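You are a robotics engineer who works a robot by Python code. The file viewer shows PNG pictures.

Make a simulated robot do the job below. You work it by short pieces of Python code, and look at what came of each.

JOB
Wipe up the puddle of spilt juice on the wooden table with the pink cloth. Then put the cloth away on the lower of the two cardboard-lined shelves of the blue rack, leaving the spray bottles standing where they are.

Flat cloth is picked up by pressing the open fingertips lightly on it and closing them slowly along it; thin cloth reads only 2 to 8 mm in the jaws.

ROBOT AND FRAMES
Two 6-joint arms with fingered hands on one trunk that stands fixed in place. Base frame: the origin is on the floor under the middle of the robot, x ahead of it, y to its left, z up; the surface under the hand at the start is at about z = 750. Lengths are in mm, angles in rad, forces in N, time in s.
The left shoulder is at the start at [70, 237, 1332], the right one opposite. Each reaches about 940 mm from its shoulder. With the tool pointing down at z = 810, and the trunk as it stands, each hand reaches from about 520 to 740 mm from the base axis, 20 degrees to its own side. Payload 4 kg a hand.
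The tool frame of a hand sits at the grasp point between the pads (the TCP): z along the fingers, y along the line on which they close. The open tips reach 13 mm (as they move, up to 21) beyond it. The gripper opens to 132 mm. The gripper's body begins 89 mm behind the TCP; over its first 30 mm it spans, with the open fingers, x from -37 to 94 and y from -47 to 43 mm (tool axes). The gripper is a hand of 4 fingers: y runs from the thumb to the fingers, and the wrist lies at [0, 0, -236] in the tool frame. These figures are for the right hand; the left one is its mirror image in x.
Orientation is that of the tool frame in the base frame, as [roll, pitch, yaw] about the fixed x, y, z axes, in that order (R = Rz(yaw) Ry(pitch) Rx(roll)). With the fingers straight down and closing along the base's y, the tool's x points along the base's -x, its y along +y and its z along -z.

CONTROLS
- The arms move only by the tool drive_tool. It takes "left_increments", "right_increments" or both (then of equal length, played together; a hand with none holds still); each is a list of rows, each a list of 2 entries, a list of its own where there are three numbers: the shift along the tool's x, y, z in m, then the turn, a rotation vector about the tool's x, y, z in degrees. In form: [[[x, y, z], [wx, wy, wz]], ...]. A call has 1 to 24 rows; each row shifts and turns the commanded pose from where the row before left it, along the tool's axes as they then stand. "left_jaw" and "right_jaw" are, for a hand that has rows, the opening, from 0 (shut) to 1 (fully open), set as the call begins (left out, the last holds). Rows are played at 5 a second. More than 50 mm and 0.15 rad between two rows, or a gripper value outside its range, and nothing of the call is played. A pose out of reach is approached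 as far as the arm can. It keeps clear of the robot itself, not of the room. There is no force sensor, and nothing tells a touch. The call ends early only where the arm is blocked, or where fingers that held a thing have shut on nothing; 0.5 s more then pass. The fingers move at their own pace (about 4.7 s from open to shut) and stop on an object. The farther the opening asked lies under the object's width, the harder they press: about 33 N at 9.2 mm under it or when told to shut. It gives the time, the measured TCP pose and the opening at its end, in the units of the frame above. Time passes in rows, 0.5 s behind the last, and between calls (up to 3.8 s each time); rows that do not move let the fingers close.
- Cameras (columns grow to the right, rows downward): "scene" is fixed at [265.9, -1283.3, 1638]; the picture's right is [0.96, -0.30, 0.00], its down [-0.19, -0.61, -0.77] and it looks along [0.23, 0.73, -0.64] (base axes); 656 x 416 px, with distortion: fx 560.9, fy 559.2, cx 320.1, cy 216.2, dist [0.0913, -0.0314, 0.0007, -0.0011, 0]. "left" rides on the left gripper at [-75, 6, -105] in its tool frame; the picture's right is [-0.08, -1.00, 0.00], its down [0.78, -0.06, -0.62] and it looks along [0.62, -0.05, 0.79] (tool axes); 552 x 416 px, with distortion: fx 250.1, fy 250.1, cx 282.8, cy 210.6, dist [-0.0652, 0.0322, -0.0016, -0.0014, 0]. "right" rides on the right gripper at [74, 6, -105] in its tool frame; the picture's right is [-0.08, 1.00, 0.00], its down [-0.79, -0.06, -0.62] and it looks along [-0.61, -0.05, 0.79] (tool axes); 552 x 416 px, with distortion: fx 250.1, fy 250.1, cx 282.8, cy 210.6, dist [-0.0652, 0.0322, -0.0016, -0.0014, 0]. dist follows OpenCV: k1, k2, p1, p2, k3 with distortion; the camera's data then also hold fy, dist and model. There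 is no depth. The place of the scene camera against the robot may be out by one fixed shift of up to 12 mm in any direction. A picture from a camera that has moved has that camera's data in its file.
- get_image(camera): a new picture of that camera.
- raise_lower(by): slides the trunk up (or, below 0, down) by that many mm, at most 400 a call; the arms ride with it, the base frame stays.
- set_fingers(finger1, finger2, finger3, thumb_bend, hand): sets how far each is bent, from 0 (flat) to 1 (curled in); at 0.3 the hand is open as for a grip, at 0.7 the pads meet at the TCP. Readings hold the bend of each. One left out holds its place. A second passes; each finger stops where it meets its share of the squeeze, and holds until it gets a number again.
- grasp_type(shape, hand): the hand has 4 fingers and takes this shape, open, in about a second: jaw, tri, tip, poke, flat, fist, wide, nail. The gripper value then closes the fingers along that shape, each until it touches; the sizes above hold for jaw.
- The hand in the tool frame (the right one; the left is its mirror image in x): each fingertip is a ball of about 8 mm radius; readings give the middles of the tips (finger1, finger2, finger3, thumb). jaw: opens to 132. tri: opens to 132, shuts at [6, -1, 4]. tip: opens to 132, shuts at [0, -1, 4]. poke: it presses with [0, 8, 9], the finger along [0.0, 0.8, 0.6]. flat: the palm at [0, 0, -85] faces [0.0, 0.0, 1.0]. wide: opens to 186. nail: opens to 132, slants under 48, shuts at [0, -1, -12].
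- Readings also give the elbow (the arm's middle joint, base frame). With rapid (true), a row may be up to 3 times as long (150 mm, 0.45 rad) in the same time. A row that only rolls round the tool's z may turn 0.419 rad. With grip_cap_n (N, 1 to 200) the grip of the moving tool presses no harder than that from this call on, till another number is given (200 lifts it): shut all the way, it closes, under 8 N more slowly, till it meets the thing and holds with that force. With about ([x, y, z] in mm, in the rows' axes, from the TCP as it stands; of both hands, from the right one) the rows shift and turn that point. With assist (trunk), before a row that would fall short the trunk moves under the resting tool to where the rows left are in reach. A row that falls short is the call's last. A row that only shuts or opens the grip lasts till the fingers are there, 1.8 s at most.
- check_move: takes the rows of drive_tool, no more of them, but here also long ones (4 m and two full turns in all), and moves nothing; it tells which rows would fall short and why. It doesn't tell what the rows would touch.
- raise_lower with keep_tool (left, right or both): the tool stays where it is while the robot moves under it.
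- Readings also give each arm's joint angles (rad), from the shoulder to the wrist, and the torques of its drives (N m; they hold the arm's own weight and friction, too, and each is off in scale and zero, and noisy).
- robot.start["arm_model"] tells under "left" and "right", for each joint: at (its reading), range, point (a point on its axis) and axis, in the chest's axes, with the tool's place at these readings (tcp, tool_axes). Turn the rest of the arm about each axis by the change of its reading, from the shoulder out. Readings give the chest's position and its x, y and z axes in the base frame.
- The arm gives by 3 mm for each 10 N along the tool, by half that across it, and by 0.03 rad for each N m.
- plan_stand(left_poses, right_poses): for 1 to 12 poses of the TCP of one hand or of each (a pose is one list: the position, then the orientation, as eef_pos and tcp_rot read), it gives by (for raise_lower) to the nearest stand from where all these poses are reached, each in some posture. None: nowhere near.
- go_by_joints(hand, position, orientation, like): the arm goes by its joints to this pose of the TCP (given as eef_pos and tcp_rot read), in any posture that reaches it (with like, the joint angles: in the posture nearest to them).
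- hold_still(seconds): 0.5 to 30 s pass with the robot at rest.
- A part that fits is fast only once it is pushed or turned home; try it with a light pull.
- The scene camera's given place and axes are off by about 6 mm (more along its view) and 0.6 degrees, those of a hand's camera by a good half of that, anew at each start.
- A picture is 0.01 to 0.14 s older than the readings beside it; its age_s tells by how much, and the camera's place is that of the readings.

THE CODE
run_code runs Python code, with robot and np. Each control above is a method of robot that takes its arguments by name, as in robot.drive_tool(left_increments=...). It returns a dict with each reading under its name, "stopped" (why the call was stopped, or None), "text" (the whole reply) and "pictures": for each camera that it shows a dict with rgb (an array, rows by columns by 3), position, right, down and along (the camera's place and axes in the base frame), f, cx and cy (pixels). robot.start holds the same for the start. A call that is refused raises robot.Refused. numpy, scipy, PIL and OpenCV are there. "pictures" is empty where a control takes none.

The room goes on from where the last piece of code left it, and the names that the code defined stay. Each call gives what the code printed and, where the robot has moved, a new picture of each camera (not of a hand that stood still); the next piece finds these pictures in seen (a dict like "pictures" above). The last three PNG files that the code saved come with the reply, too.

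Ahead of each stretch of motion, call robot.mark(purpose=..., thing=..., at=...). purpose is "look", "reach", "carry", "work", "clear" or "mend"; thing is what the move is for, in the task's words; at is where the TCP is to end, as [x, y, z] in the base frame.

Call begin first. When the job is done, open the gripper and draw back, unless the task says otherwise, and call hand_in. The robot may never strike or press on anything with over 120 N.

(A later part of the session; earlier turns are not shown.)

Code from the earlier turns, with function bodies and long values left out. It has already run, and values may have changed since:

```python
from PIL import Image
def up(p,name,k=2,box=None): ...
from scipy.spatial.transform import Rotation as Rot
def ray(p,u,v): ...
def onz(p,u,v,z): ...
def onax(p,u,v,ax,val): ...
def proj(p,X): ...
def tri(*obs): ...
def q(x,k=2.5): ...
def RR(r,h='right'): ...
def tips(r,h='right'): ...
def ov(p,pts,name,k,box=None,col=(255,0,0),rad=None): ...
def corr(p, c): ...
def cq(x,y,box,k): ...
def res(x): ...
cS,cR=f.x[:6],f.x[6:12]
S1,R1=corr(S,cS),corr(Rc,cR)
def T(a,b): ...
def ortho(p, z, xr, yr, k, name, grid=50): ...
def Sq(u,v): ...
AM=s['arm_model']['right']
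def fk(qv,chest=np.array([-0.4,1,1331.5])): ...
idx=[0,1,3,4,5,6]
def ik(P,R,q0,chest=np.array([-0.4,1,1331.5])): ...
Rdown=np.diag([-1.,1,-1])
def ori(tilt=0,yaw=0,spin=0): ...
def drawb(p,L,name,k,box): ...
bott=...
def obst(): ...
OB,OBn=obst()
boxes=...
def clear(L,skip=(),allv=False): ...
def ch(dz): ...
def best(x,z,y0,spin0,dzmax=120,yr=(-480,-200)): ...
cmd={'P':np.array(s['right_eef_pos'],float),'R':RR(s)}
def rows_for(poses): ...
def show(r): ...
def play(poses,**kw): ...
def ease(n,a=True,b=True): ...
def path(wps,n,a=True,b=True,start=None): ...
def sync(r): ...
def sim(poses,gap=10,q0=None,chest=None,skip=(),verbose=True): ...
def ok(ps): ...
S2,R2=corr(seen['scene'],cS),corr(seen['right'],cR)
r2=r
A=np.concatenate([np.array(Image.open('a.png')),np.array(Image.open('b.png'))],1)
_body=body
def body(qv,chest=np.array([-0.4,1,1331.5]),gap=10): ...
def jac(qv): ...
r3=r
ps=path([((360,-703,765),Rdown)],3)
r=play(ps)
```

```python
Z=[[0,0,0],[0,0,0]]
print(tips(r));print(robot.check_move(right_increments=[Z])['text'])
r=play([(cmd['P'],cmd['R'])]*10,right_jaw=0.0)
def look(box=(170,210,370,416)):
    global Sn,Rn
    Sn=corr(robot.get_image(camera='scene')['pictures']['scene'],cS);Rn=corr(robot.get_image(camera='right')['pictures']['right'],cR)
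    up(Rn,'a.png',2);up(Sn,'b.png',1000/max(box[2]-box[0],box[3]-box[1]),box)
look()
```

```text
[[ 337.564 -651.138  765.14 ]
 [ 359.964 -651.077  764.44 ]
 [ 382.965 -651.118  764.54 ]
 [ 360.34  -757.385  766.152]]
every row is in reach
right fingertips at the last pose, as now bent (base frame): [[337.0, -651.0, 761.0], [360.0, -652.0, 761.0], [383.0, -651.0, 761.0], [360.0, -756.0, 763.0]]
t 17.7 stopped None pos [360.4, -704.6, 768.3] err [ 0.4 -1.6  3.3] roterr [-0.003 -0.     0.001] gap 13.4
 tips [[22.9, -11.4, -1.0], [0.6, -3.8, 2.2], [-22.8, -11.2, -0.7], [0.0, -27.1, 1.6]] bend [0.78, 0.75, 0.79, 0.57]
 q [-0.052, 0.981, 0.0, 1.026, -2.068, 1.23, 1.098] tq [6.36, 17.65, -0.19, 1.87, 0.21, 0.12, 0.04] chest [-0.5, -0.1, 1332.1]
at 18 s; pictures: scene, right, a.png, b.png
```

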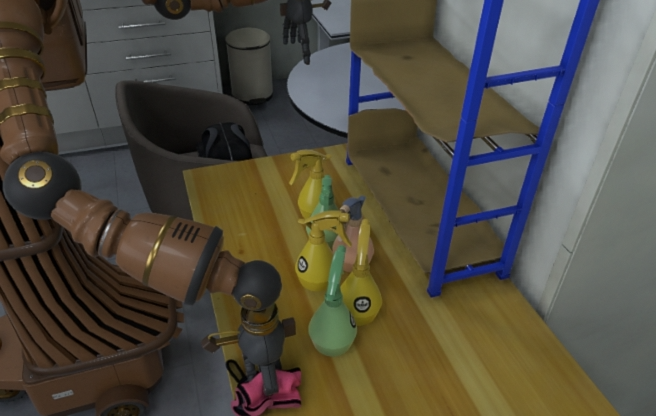

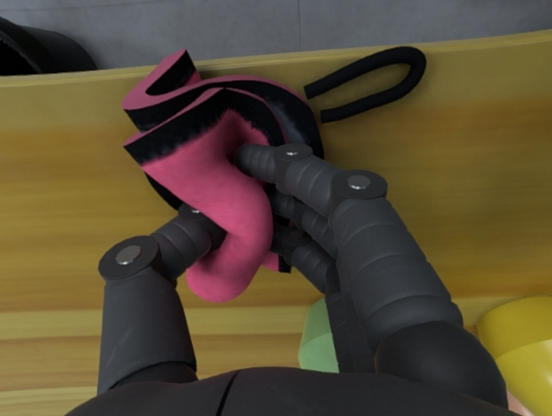

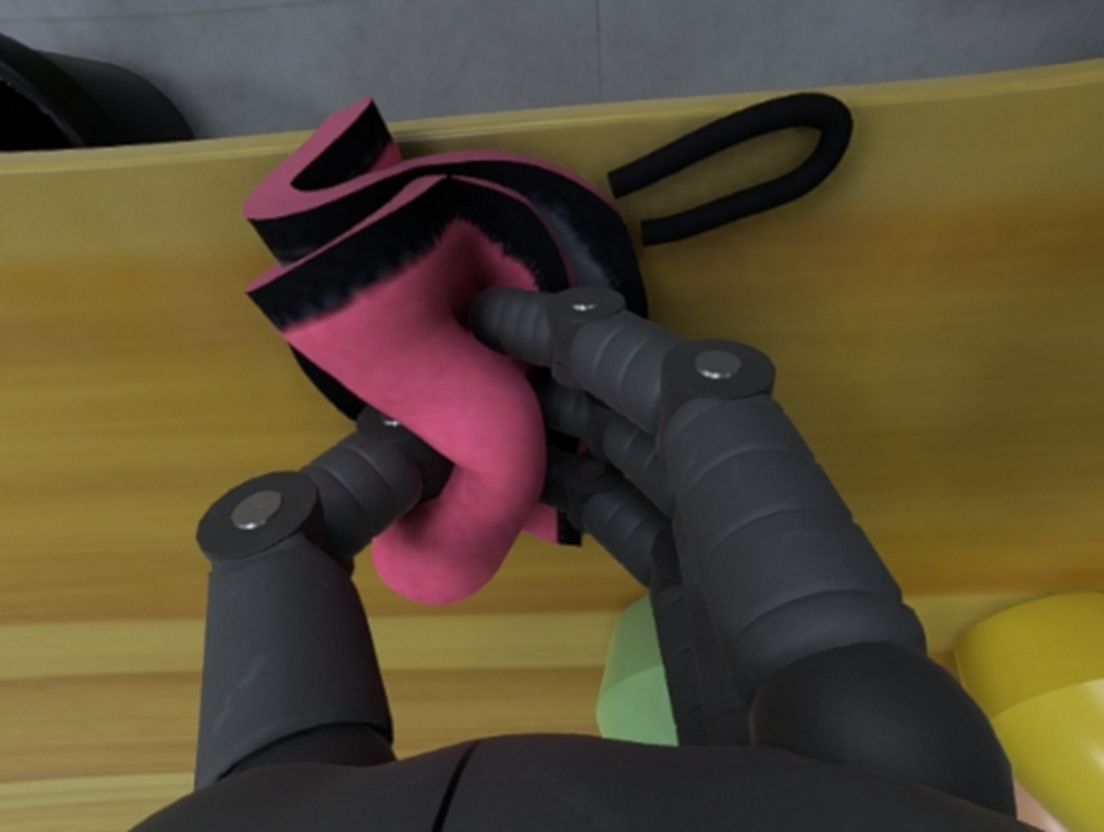

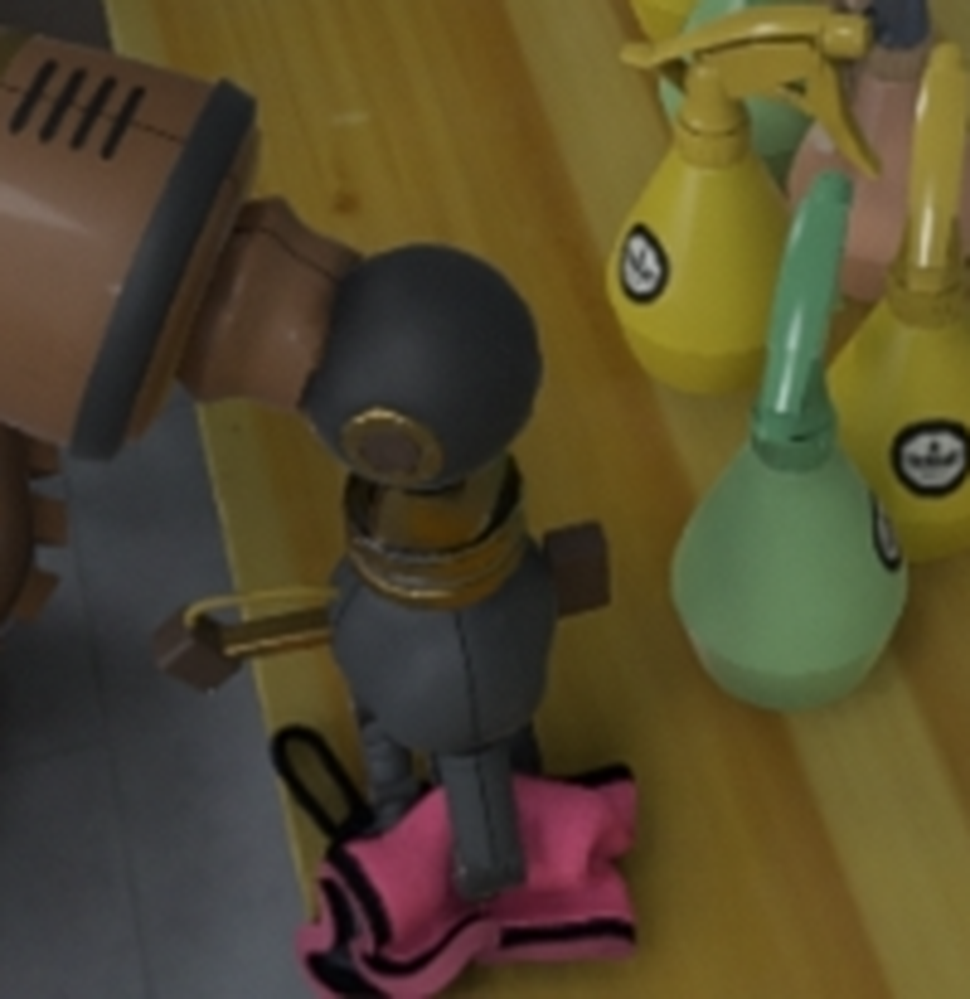

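```python
ps=path([((362,-695,795),Rdown),((372,-635,805),Rdown),((385,-578,786),Rdown)],11)
if ok(ps):
    robot.mark(purpose='carry',thing='pink cloth to the puddle',at=[385,-578,786])
    r=play(ps);look((150,180,370,400))
```

```text
every row is in reach
right fingertips at the last pose, as now bent (base frame): [[361.0, -590.0, 788.0], [384.0, -582.0, 785.0], [407.0, -590.0, 788.0], [384.0, -605.0, 785.0]]
t 20.4 stopped None pos [384.9, -577.6, 786.0] err [-0.1  0.4  0. ] roterr [0.002 0.004 0.002] gap 13.1
 tips [[22.9, -11.4, -1.0], [0.6, -3.8, 2.2], [-22.8, -11.2, -0.7], [0.0, -27.1, 1.6]] bend [0.78, 0.75, 0.79, 0.58]
 q [-0.194, 0.955, 0.0, 1.48, -2.169, 1.326, 1.494] tq [6.92, 17.31, -0.6, 3.51, -0.01, 0.0, 0.07] chest [0.2, -0.3, 1332.3]
at 20 s; pictures: scene, right, a.png, b.png
```

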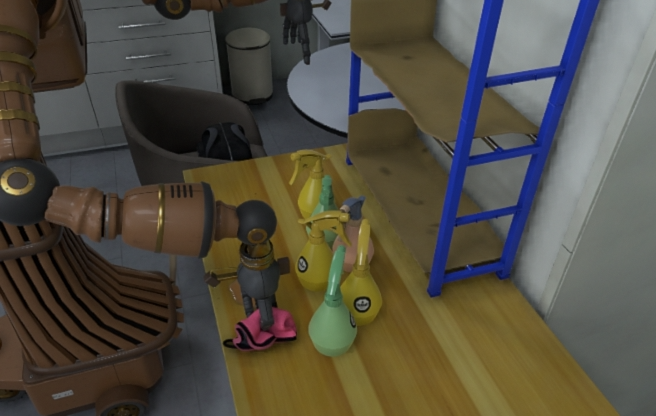

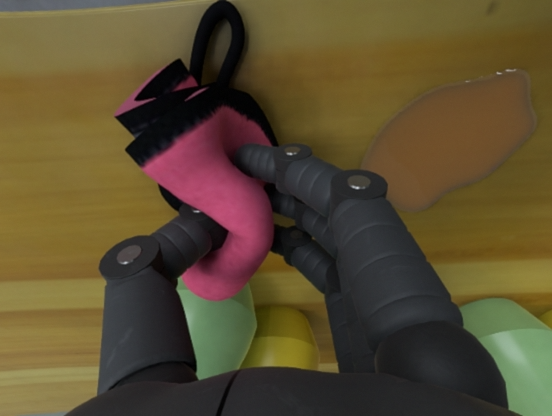

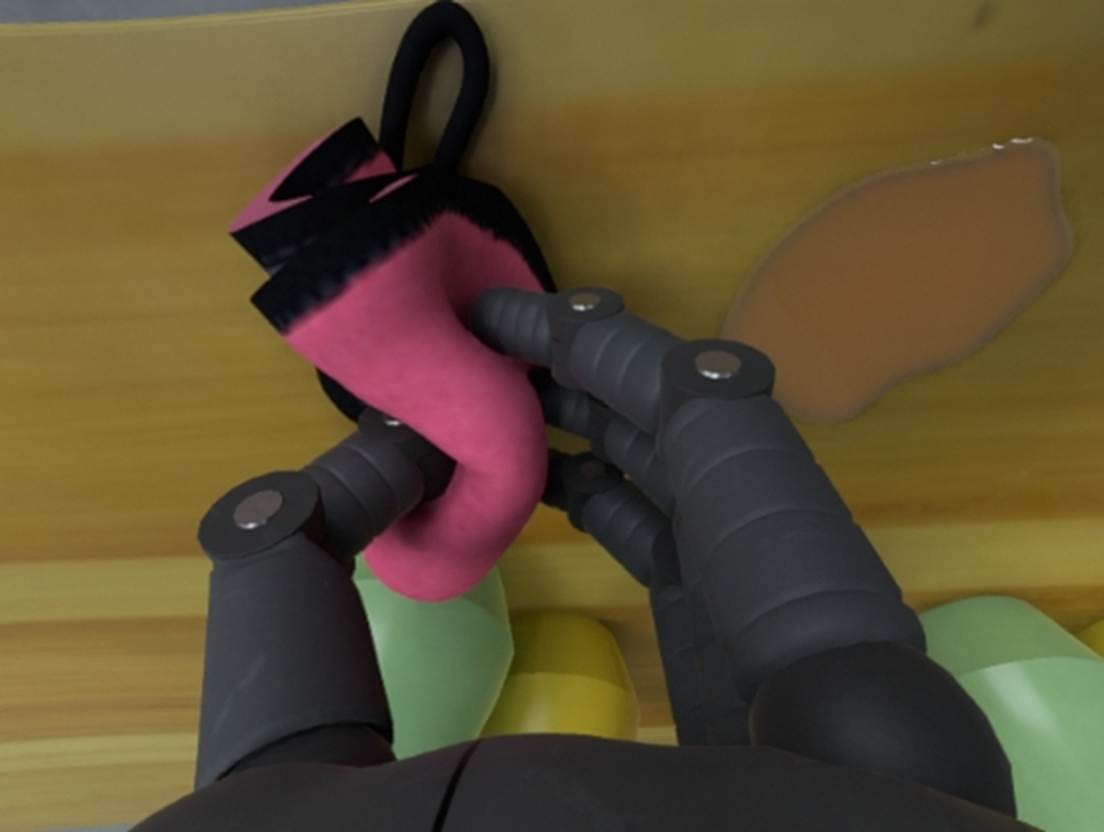

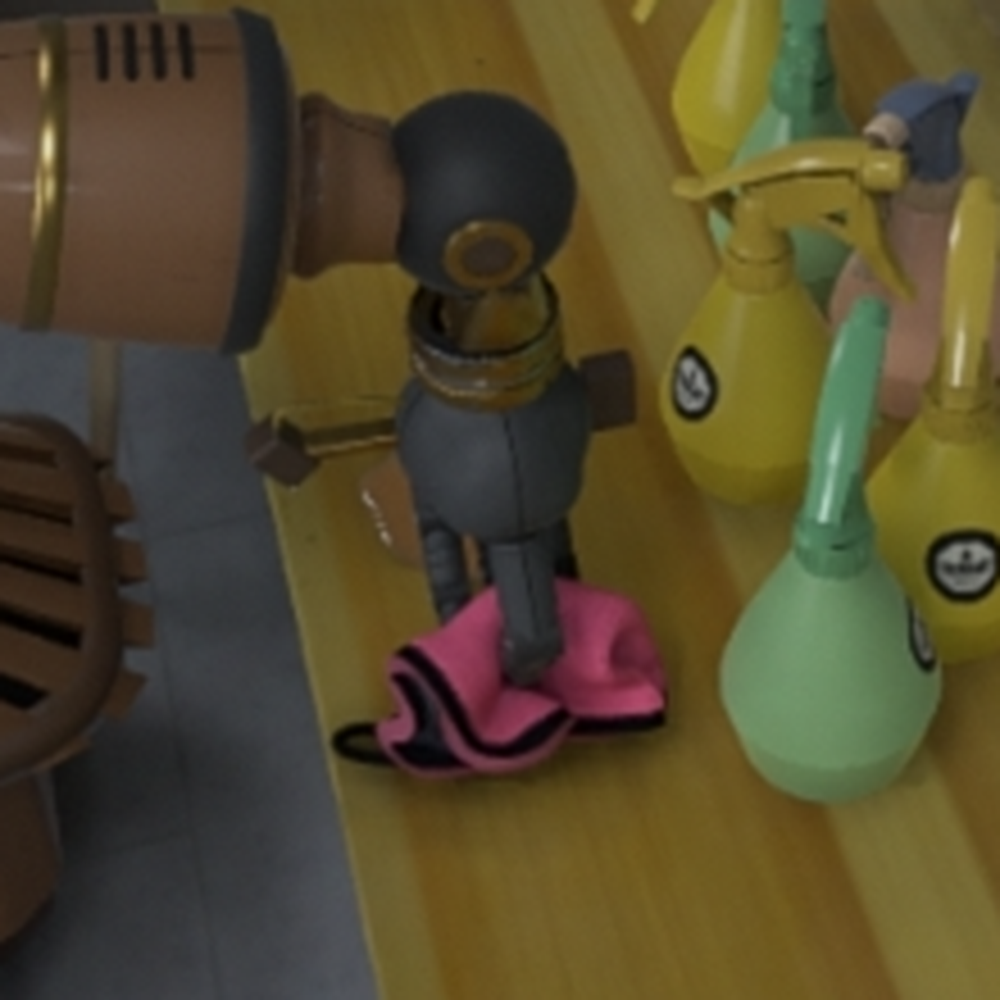

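```python
ys=[-573,-565,-556,-547]+list(np.linspace(-538,-384,18))+[-378,-375]
zs=[781,774,770,769]+[769]*20
ps=[(np.array([386,y,z]),Rdown) for y,z in zip(ys,zs)]
sim(ps[::4],13,skip=('table',))
if ok(ps):
    robot.mark(purpose='work',thing='puddle of spilt juice',at=[386,-375,769])
    r=play(ps);look((150,140,370,360))
```

```text
[ 386 -573  781] e 0.0 [-0.19  0.93  1.48 -2.2   1.33  1.5 ] dq 0.03 (np.float64(59.8), 'box', 'G1')
[ 386. -538.  769.] e 0.0 [-0.19  0.85  1.54 -2.28  1.36  1.55] dq 0.08 (np.float64(57.6), 'box', 'Y2')
[ 386. -502.  769.] e 0.0 [-0.2   0.8   1.63 -2.35  1.41  1.61] dq 0.08 (np.float64(35.0), 'box', 'Y2')
[ 386. -466.  769.] e 0.0 [-0.2   0.72  1.7  -2.43  1.47  1.66] dq 0.08 (np.float64(26.6), 'box', 'Y2')
[ 386. -429.  769.] e 0.0 [-0.19  0.63  1.76 -2.52  1.53  1.68] dq 0.09 (np.float64(37.4), 'box', 'Y2')
[ 386. -393.  769.] e 0.0 [-0.18  0.53  1.81 -2.62  1.6   1.69] dq 0.1 (np.float64(61.3), 'box', 'Y2')
every row is in reach
right fingertips at the last pose, as now bent (base frame): [[362.0, -387.0, 771.0], [385.0, -379.0, 768.0], [408.0, -387.0, 771.0], [385.0, -402.0, 768.0]]
t 25.5 stopped None pos [386.8, -375.3, 771.0] err [ 0.8 -0.3  2. ] roterr [-0.003 -0.001 -0.001] gap 13.1
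 tips [[22.9, -11.4, -1.0], [0.6, -3.8, 2.2], [-22.8, -11.2, -0.7], [0.0, -27.1, 1.6]] bend [0.78, 0.75, 0.79, 0.57]
 q [-0.182, 0.482, 0.0, 1.845, -2.672, 1.632, 1.696] tq [5.28, 6.37, 0.2, 5.22, 0.63, -0.08, -0.04] chest [0.0, -0.2, 1332.3]
at 26 s; pictures: scene, right, a.png, b.png
```

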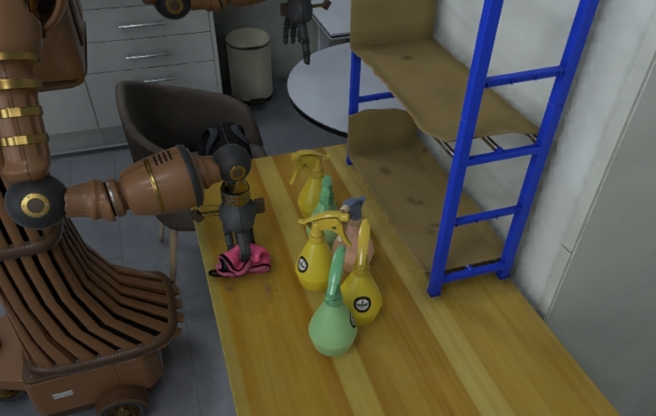

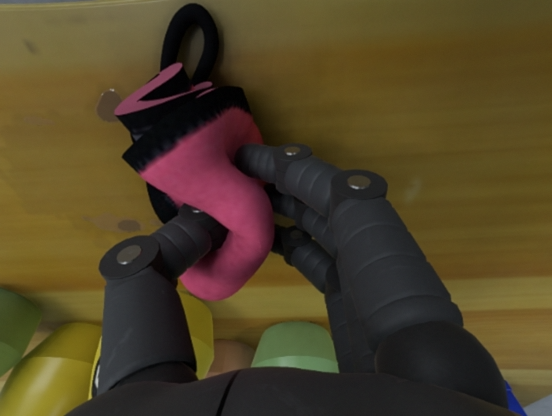

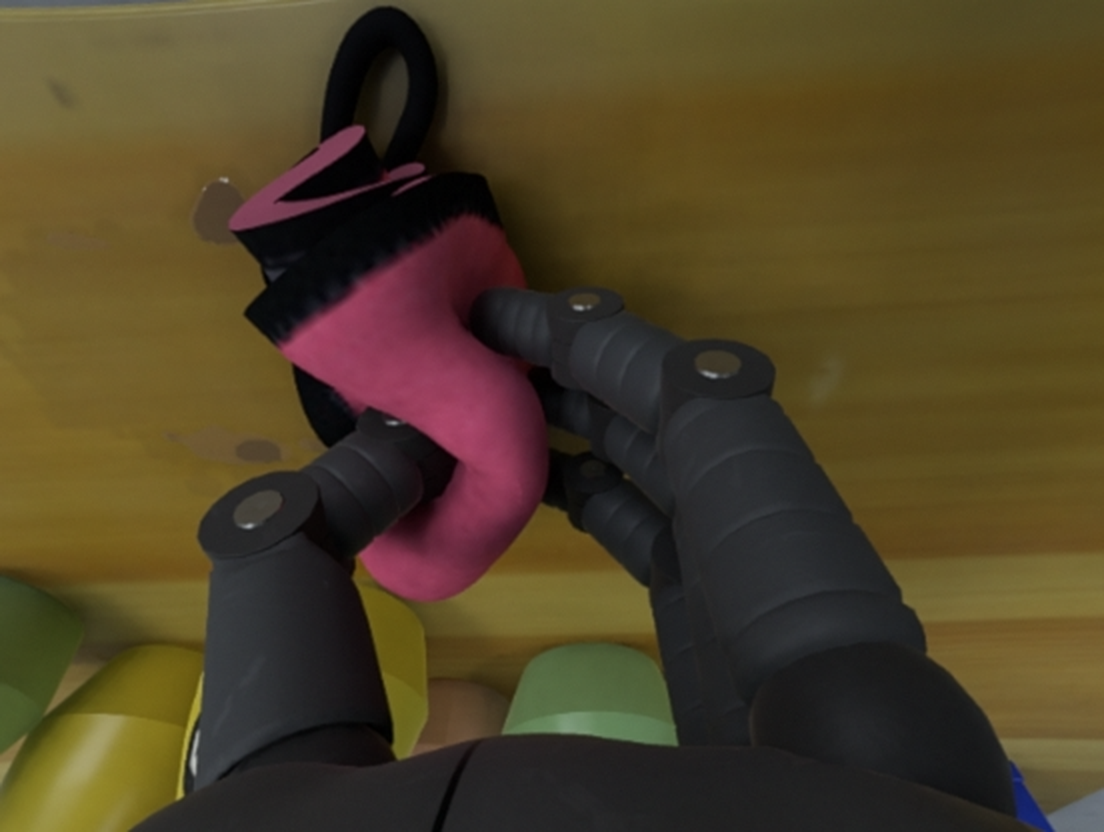

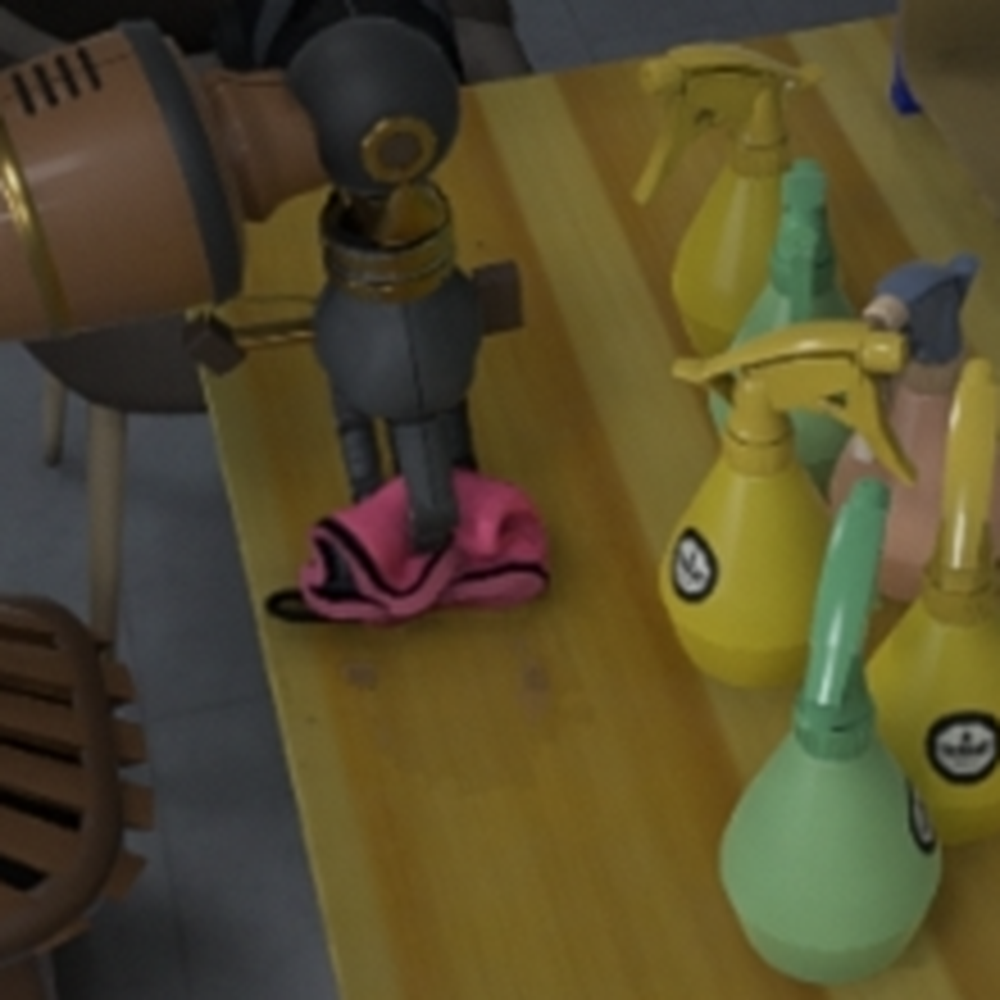

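```python
def avg(cam,n=6):
    ps_=[robot.get_image(camera=cam)['pictures'][cam] for _ in range(n)]
    p=corr(ps_[0],cS if cam=='scene' else cR);p['rgb']=np.mean([x['rgb'] for x in ps_],0).round().astype('u1');return p
def maps():
    global Sn,Rn
    Sn,Rn=avg('scene'),avg('right')
    ortho(Sn,750,(290,490),(-600,-300),4,'a.png',grid=50);ortho(Rn,750,(290,490),(-600,-300),4,'b.png',grid=50)
    for n in('a.png','b.png'):
        A=np.array(Image.open(n)).astype(float);Image.fromarray(np.clip(A*[1.7,1.7,3],0,255).astype('u1')).save(n)
maps()
```

```text
at 26 s; pictures: a.png, b.png
```

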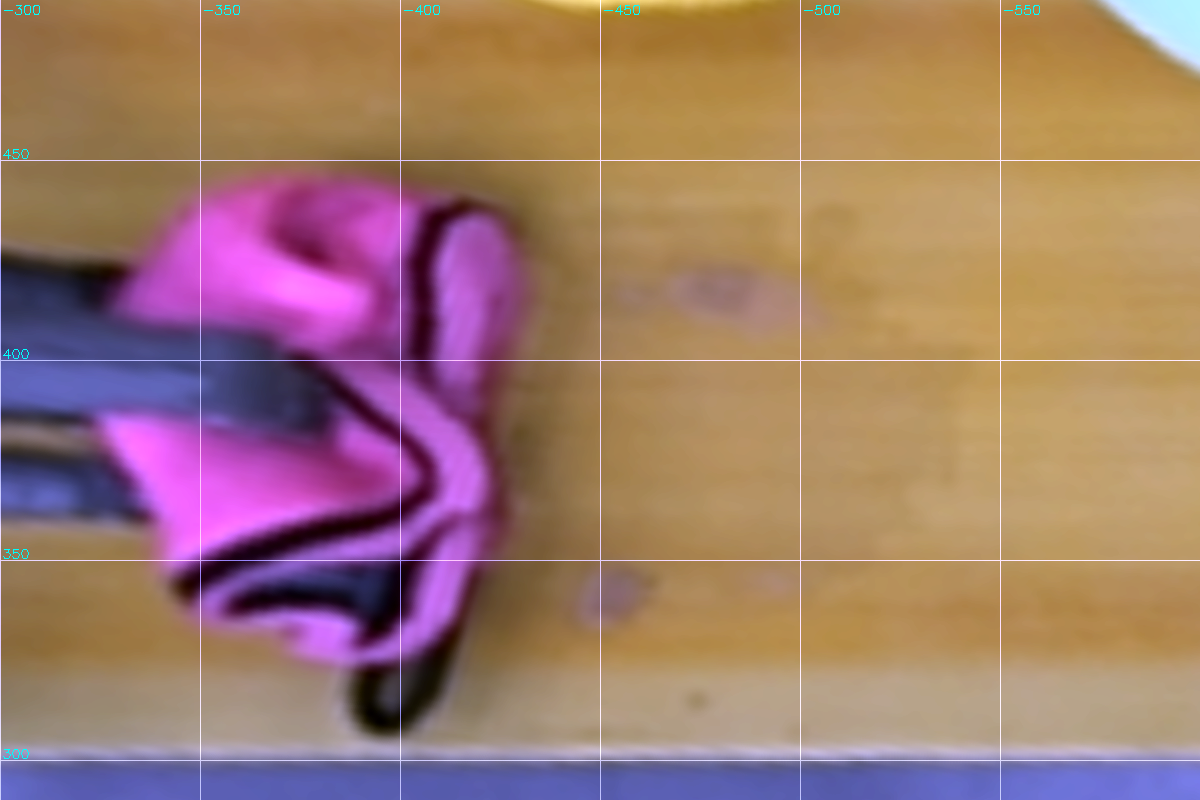

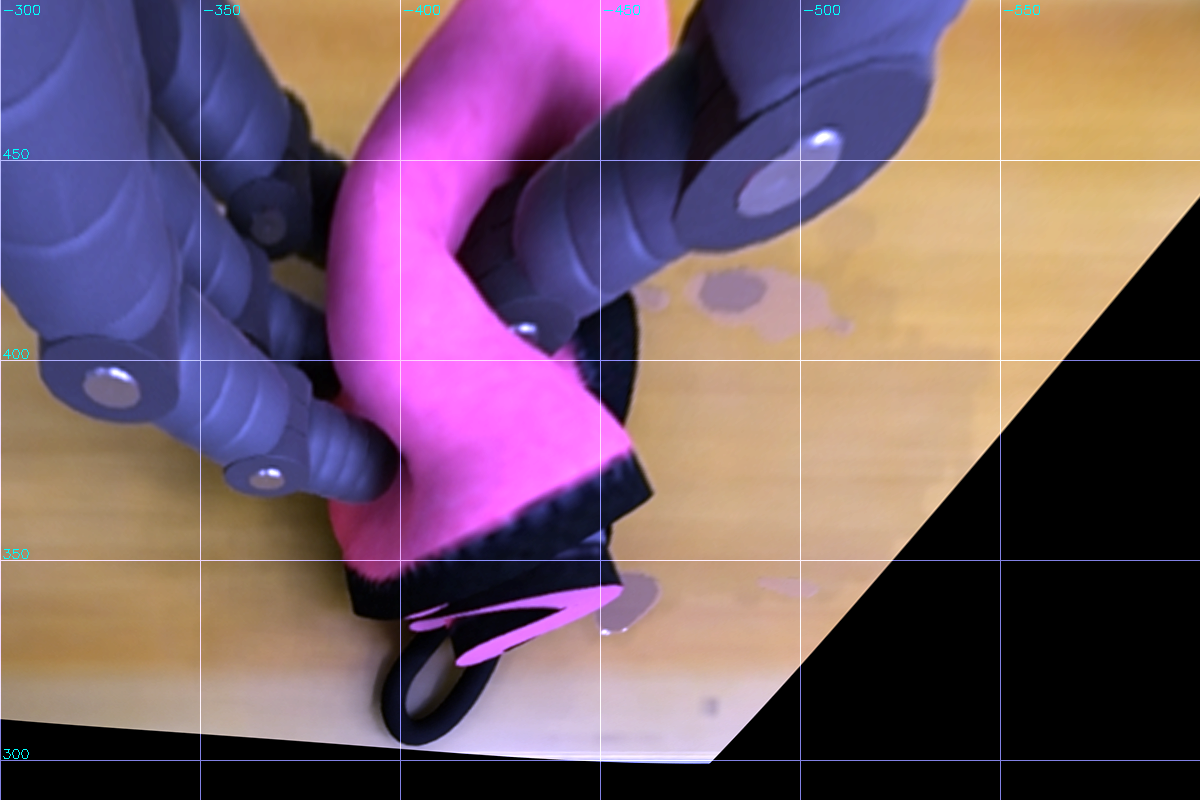

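```python
print('box edge',onax(S1,150+637/4.545-.4,180+420/4.545-.4,1,-577.6-12)-[384.9,-577.6,786])
ps=path([((360,-398,768),Rdown),((351,-435,768),Rdown),((353,-495,768),Rdown),((378,-528,768),Rdown)],20)
if ok(ps):
    robot.mark(purpose='work',thing='puddle of spilt juice',at=[378,-528,768])
    r=play(ps);maps()
```

```text
box edge [ 56.525 -12.    114.963]
every row is in reach
right fingertips at the last pose, as now bent (base frame): [[354.0, -540.0, 770.0], [377.0, -532.0, 767.0], [400.0, -540.0, 770.0], [377.0, -555.0, 767.0]]
t 30.3 stopped None pos [377.1, -527.2, 769.9] err [-0.9  0.8  1.9] roterr [ 0.002  0.001 -0.002] gap 12.6
 tips [[22.9, -11.4, -1.0], [-0.3, -3.4, 1.8], [-22.8, -11.2, -0.7], [0.2, -26.0, 2.1]] bend [0.78, 0.75, 0.79, 0.58]
 q [-0.229, 0.864, 0.0, 1.592, -2.279, 1.358, 1.588] tq [6.76, 14.27, -0.67, 2.75, -0.42, -0.39, 0.06] chest [0.8, 0.7, 1332.3]
at 30 s; pictures: scene, right, a.png, b.png
```

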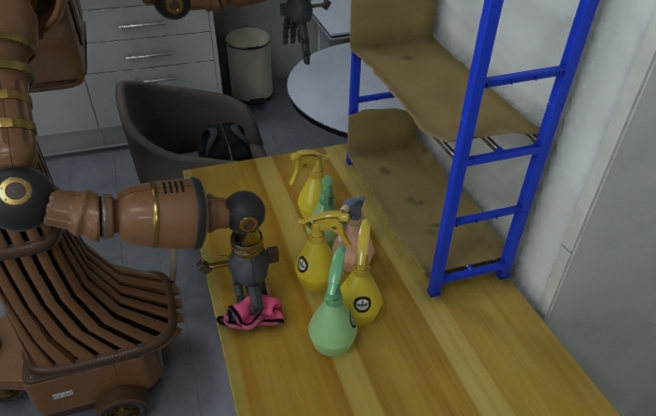

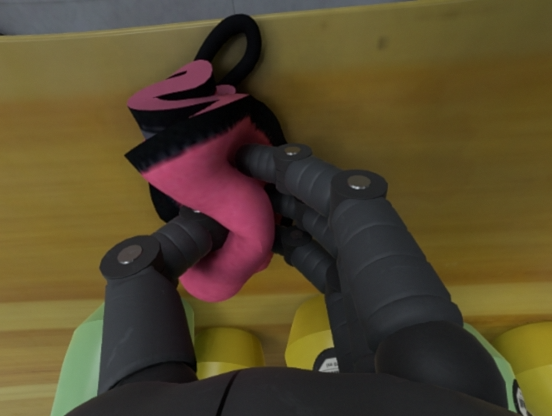

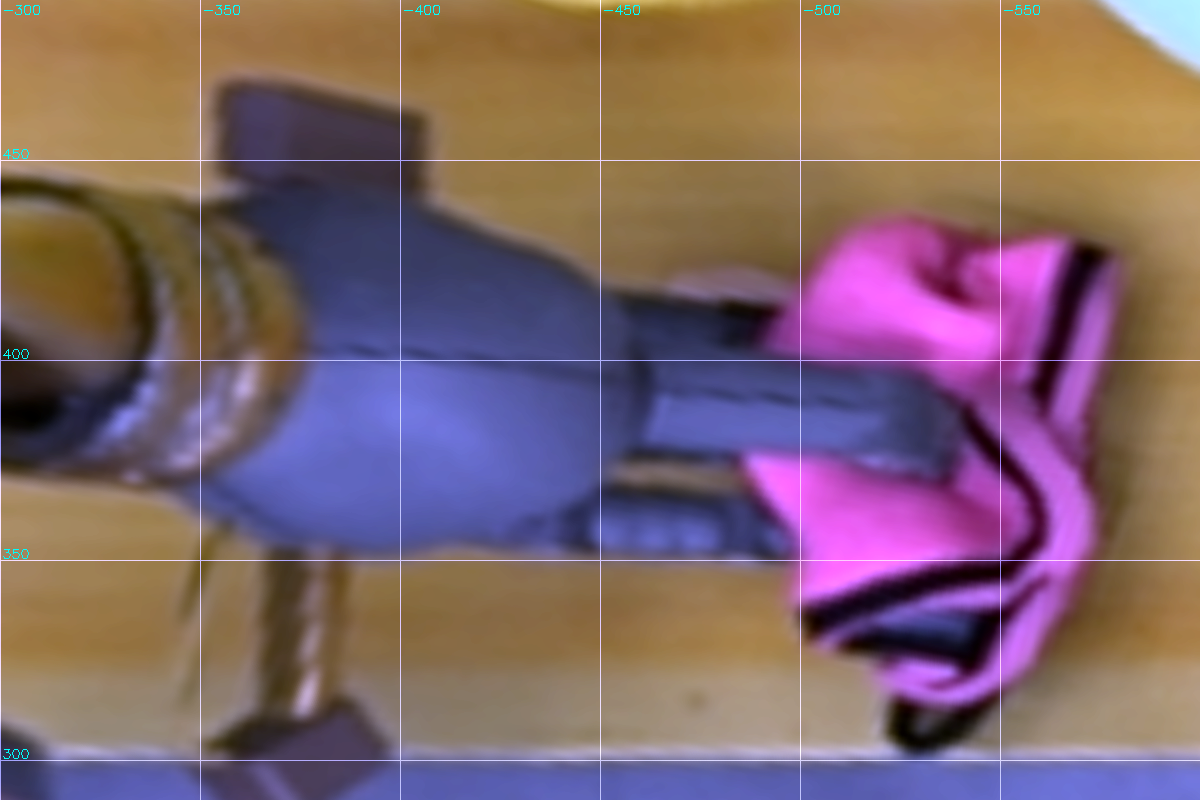

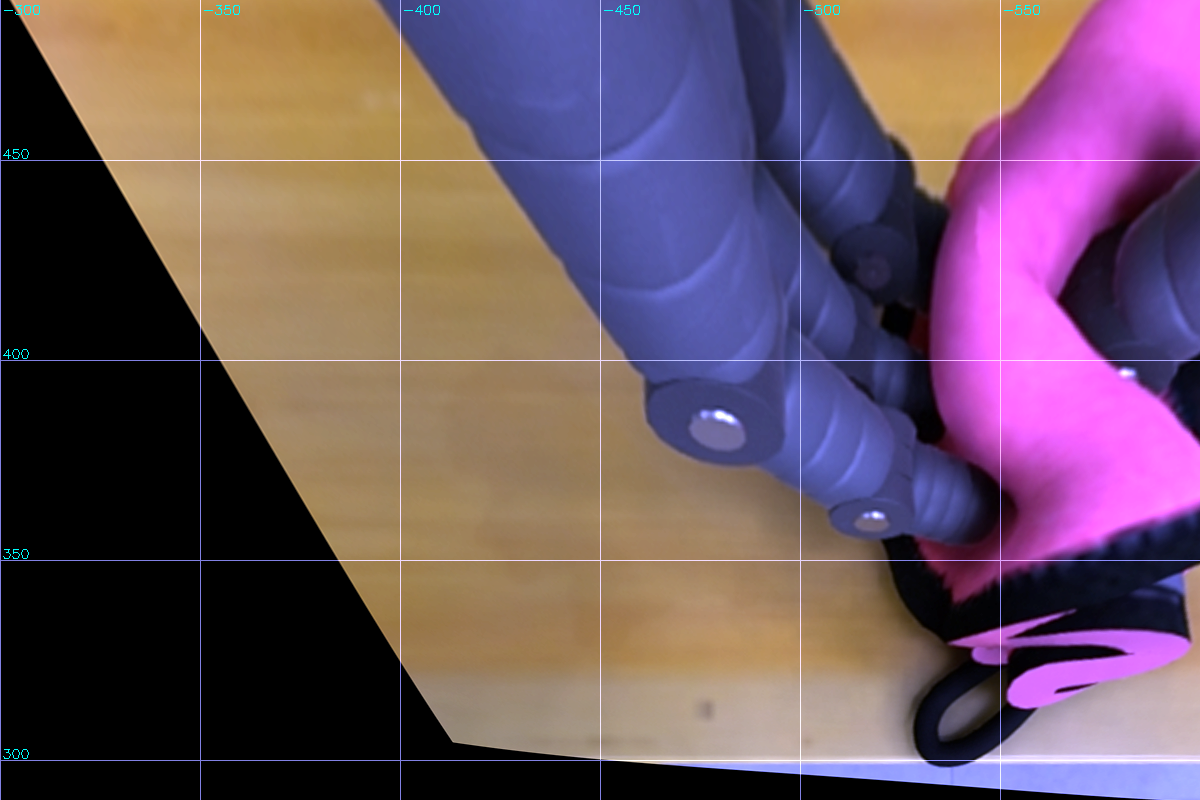

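```python
ps=path([((403,-516,768),ori(3)),((411,-488,768),ori(4)),((411,-430,768),ori(4)),((402,-375,768),ori(4))],22)
sim(ps[::3],13,skip=('table',))
if ok(ps):
    robot.mark(purpose='work',thing='puddle of spilt juice',at=[402,-375,768])
    r=play(ps);maps()
```

```text
[ 379. -528.  768.] e 0.0 [-0.22  0.86  1.58 -2.28  1.35  1.58] dq 0.01 (np.float64(55.8), 'box', 'Y2')
[ 392. -524.  768.] e 0.0 [-0.2   0.84  1.57 -2.31  1.35  1.57] dq 0.03 (np.float64(46.0), 'box', 'Y2')
[ 407. -508.  768.] e 0.0 [-0.17  0.79  1.59 -2.35  1.35  1.59] dq 0.05 (np.float64(27.5), 'box', 'Y2')
[ 411. -473.  768.] e 0.0 [-0.17  0.72  1.66 -2.43  1.4   1.63] dq 0.08 (np.float64(10.9), 'box', 'Y2')
[ 411. -436.  768.] e 0.0 [-0.17  0.64  1.72 -2.52  1.46  1.66] dq 0.09 (np.float64(20.2), 'box', 'Y2')
[ 409. -404.  768.] e 0.0 [-0.17  0.56  1.78 -2.6   1.51  1.68] dq 0.08 (np.float64(44.0), 'box', 'Y2')
[ 404. -383.  768.] e 0.0 [-0.18  0.5   1.82 -2.66  1.54  1.69] dq 0.06 (np.float64(64.3), 'box', 'Y2')
[ 402. -375.  768.] e 0.0 [-0.18  0.48  1.83 -2.68  1.55  1.69] dq 0.02 (np.float64(71.7), 'box', 'Y2')
every row is in reach
right fingertips at the last pose, as now bent (base frame): [[378.0, -387.0, 768.0], [401.0, -378.0, 767.0], [424.0, -387.0, 771.0], [401.0, -401.0, 767.0]]
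t 35.1 stopped None pos [401.1, -374.1, 770.4] err [-0.9  0.9  2.4] roterr [-0.005  0.002  0.001] gap 12.6
 tips [[22.9, -11.4, -1.0], [0.1, -4.1, 1.6], [-22.8, -11.2, -0.7], [0.2, -26.0, 2.1]] bend [0.79, 0.75, 0.79, 0.58]
 q [-0.182, 0.478, 0.0, 1.84, -2.683, 1.562, 1.691] tq [5.52, 6.61, -0.37, 5.48, 0.41, -0.06, 0.05] chest [-0.1, -2.6, 1332.2]
at 35 s; pictures: scene, right, a.png, b.png
```

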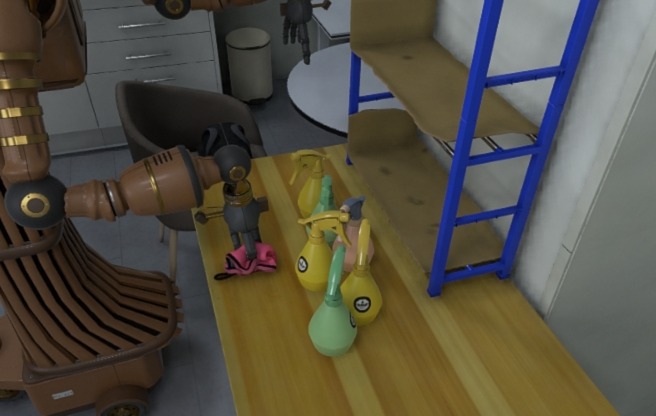

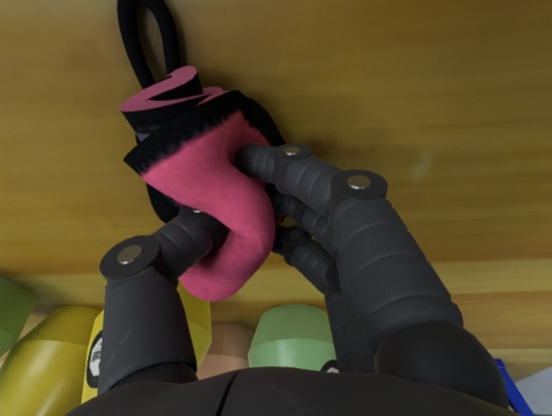

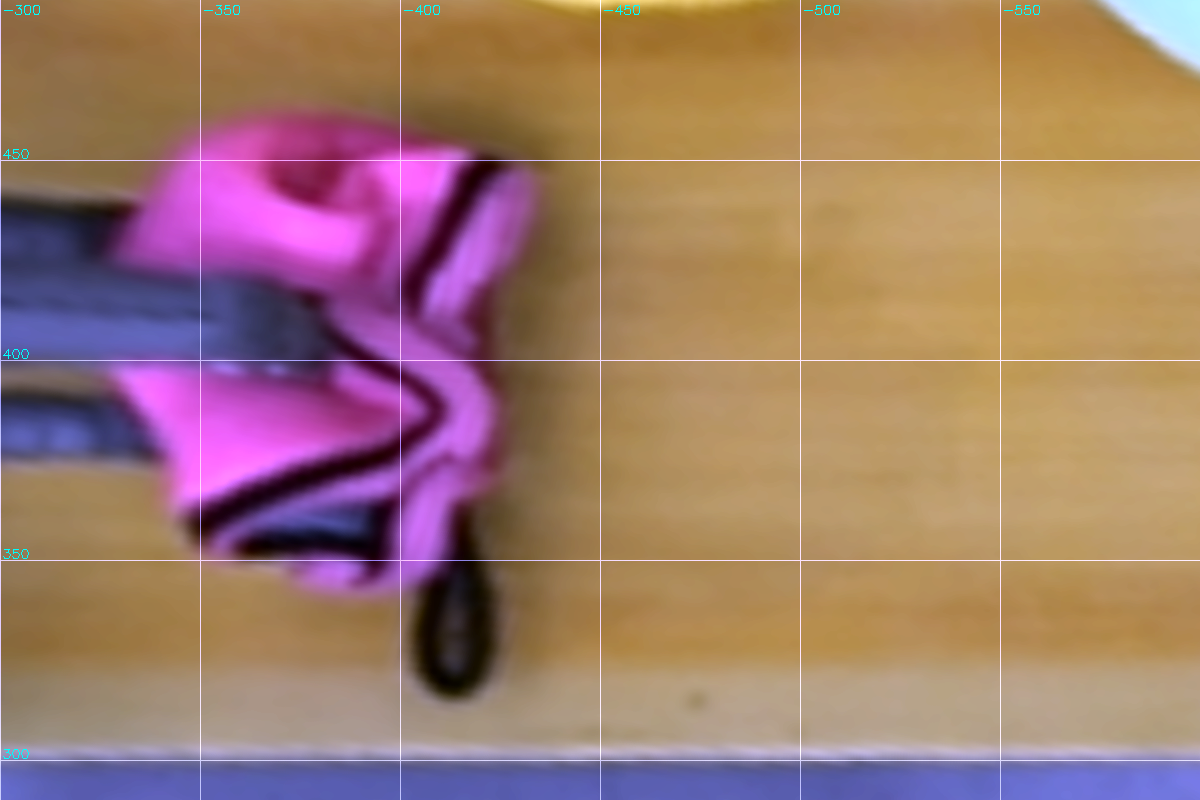

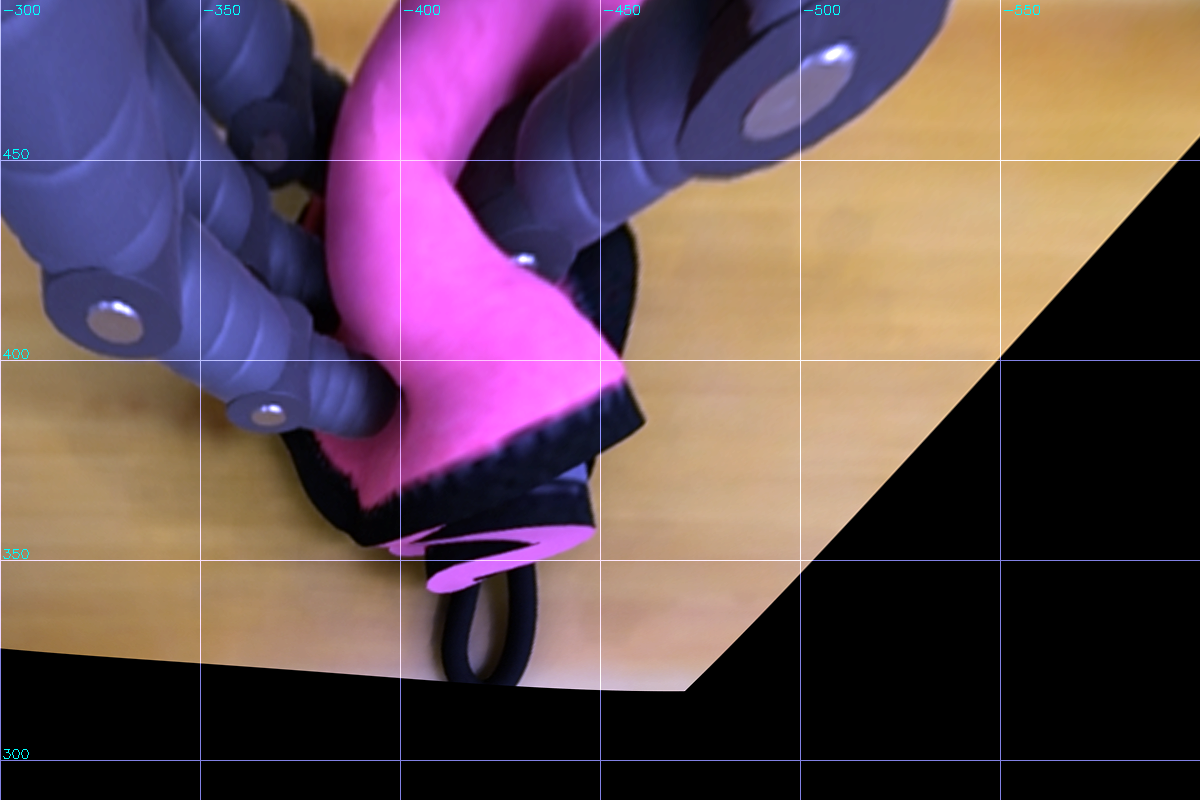

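```python
import time
AX=np.array([np.array(AM['axis'][i])/np.linalg.norm(AM['axis'][i]) for i in idx]);PT=np.array(AM['point'])[idx];Q0=np.array(AM['at'])[idx]
def fkv(Q,chest):
    n=len(Q);R=np.tile(np.eye(3),(n,1,1));t=np.zeros((n,3));pts=[]
    for j in range(6):
        pts.append(R@PT[j]+t)
        Rj=Rot.from_rotvec(AX[j]*(Q[:,j]-Q0[j])[:,None]).as_matrix()
        t=np.einsum('nij,nj->ni',R,PT[j]-Rj@PT[j])+t;R=R@Rj
    return R@np.array(AM['tcp'])+t+chest,R@np.array(AM['tool_axes']).T,np.stack(pts,1)+chest
def toolsph(gap,cloth):
    qv=np.array(AM['at']);P,R,_=fk(qv)
    L=[(R.T@(X-P),r_,n) for X,r_,n in body(qv,gap=gap) if not(n.startswith('fore') or n=='elbow')]
    if cloth: L+=[(np.array([x,-25,0.]),40,'cloth') for x in(-30,0,30)]+[(np.array([80,-35,25.]),18,'cloth')]
    return L
FD=np.array([40,72,95,120,160,200,250]);FR=np.array([38,56,60,61,58,52,48.])
BA=np.array([b[0] for b in boxes.values()],float);BB=np.array([b[1] for b in boxes.values()],float);BN=list(boxes)
def dist(Q,chest,L):
    P,R,pts=fkv(Q,chest);T_=np.array([l[0] for l in L]);rad=np.r_[[l[1] for l in L],FR]
    W=pts[:,4];a=pts[:,3]-W;a/=np.linalg.norm(a,axis=1,keepdims=True)
    X=np.concatenate([P[:,None]+np.einsum('nij,kj->nki',R,T_),W[:,None]+a[:,None]*FD[None,:,None]],1)
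    Xf=X.reshape(-1,3)
    D1=(np.sqrt(np.maximum((Xf**2).sum(1)[:,None]+(OB[:,:3]**2).sum(1)[None]-2*Xf@OB[:,:3].T,0))-OB[:,3]).reshape(len(Q),-1,6,len(OB)//6).min(3)
    e=np.maximum(BA-X[:,:,None],X[:,:,None]-BB);D2=np.linalg.norm(np.maximum(e,0),axis=3)+np.minimum(e.max(3),0)
    D=np.concatenate([D1,D2],2)-rad[None,:,None]
    return D,P,R,W
ON=list(bott)+BN
def report(Q,chest,L):
    D,P,R,W=dist(Q,chest,L);nm=[l[2] for l in L]+['fore%d'%d for d in FD]
    soft=np.array([n in('tip','fing','thumb','cloth') for n in nm]);D[:,soft,-2:]=500
    for k in range(len(Q)):
        i,j=np.unravel_index(D[k].argmin(),D[k].shape)
        print(P[k].round(),'z',R[k][:,2].round(2),'y',R[k][:,1].round(2),'W',W[k].round(),Q[k].round(2),round(D[k].min()),nm[i],ON[j])
chest=np.array([0,0,1332.3]);Lc_=toolsph(20,True)
qs=np.array(r['right_joint angles'])
for yy,yaw in[(-215,22),(-250,18),(-300,15),(-350,12)]:
  for tl_ in(35,38,41):
    qg,e=ik(np.array([808,yy,830.]),ori(tl_,yaw),[.7,.1,0,.7,-2.7,.8,1.2],chest);print(yy,tl_,round(e,1),end=' ');report(qg[idx][None],chest,Lc_)
```

```text
-215 35 0.0 [ 808. -215.  830.] z [ 0.53  0.21 -0.82] y [-0.37  0.93  0.  ] W [ 682. -266. 1024.] [ 0.81  0.04  0.61 -2.8   0.87  1.01] 11 wrist upper
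-215 38 0.0 [ 808. -215.  830.] z [ 0.57  0.23 -0.79] y [-0.37  0.93  0.  ] W [ 673. -269. 1016.] [ 0.76  0.05  0.66 -2.76  0.84  0.99] 17 fore120 Y3
-215 41 0.0 [ 808. -215.  830.] z [ 0.61  0.25 -0.75] y [-0.37  0.93  0.  ] W [ 664. -273. 1008.] [ 0.73  0.06  0.71 -2.71  0.8   0.96] 7 fore120 Y3
-250 35 0.0 [ 808. -250.  830.] z [ 0.55  0.18 -0.82] y [-0.31  0.95  0.  ] W [ 679. -292. 1024.] [ 0.8   0.08  0.62 -2.8   0.87  1.06] 14 wrist upper
-250 38 0.0 [ 808. -250.  830.] z [ 0.59  0.19 -0.79] y [-0.31  0.95  0.  ] W [ 670. -295. 1016.] [ 0.75  0.09  0.68 -2.76  0.83  1.04] 13 fore120 Y3
-250 41 0.0 [ 808. -250.  830.] z [ 0.62  0.2  -0.75] y [-0.31  0.95  0.  ] W [ 661. -298. 1008.] [ 0.71  0.1   0.72 -2.71  0.8   1.02] 4 fore120 Y3
-300 35 0.0 [ 808. -300.  830.] z [ 0.55  0.15 -0.82] y [-0.26  0.97  0.  ] W [ 677. -335. 1024.] [ 0.81  0.15  0.58 -2.74  0.85  1.05] 15 wrist upper
-300 38 0.0 [ 808. -300.  830.] z [ 0.59  0.16 -0.79] y [-0.26  0.97  0.  ] W [ 668. -338. 1016.] [ 0.77  0.16  0.64 -2.7   0.82  1.03] 21 fore120 Y3
-300 41 0.0 [ 808. -300.  830.] z [ 0.63  0.17 -0.75] y [-0.26  0.97  0.  ] W [ 658. -340. 1008.] [ 0.73  0.16  0.69 -2.66  0.78  1.01] 12 fore120 Y3
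-350 35 0.0 [ 808. -350.  830.] z [ 0.56  0.12 -0.82] y [-0.21  0.98  0.  ] W [ 675. -378. 1024.] [ 0.86  0.21  0.48 -2.69  0.81  1.02] 16 wrist upper
-350 38 0.0 [ 808. -350.  830.] z [ 0.6   0.13 -0.79] y [-0.21  0.98  0.  ] W [ 666. -380. 1016.] [ 0.8   0.22  0.56 -2.64  0.78  1.  ] 26 fore95 G2
-350 41 0.0 [ 808. -350.  830.] z [ 0.64  0.14 -0.75] y [-0.21  0.98  0.  ] W [ 656. -382. 1008.] [ 0.76  0.22  0.62 -2.6   0.75  0.98] 16 fore72 G2
at 35 s; pictures: none, as the robot has not moved
```

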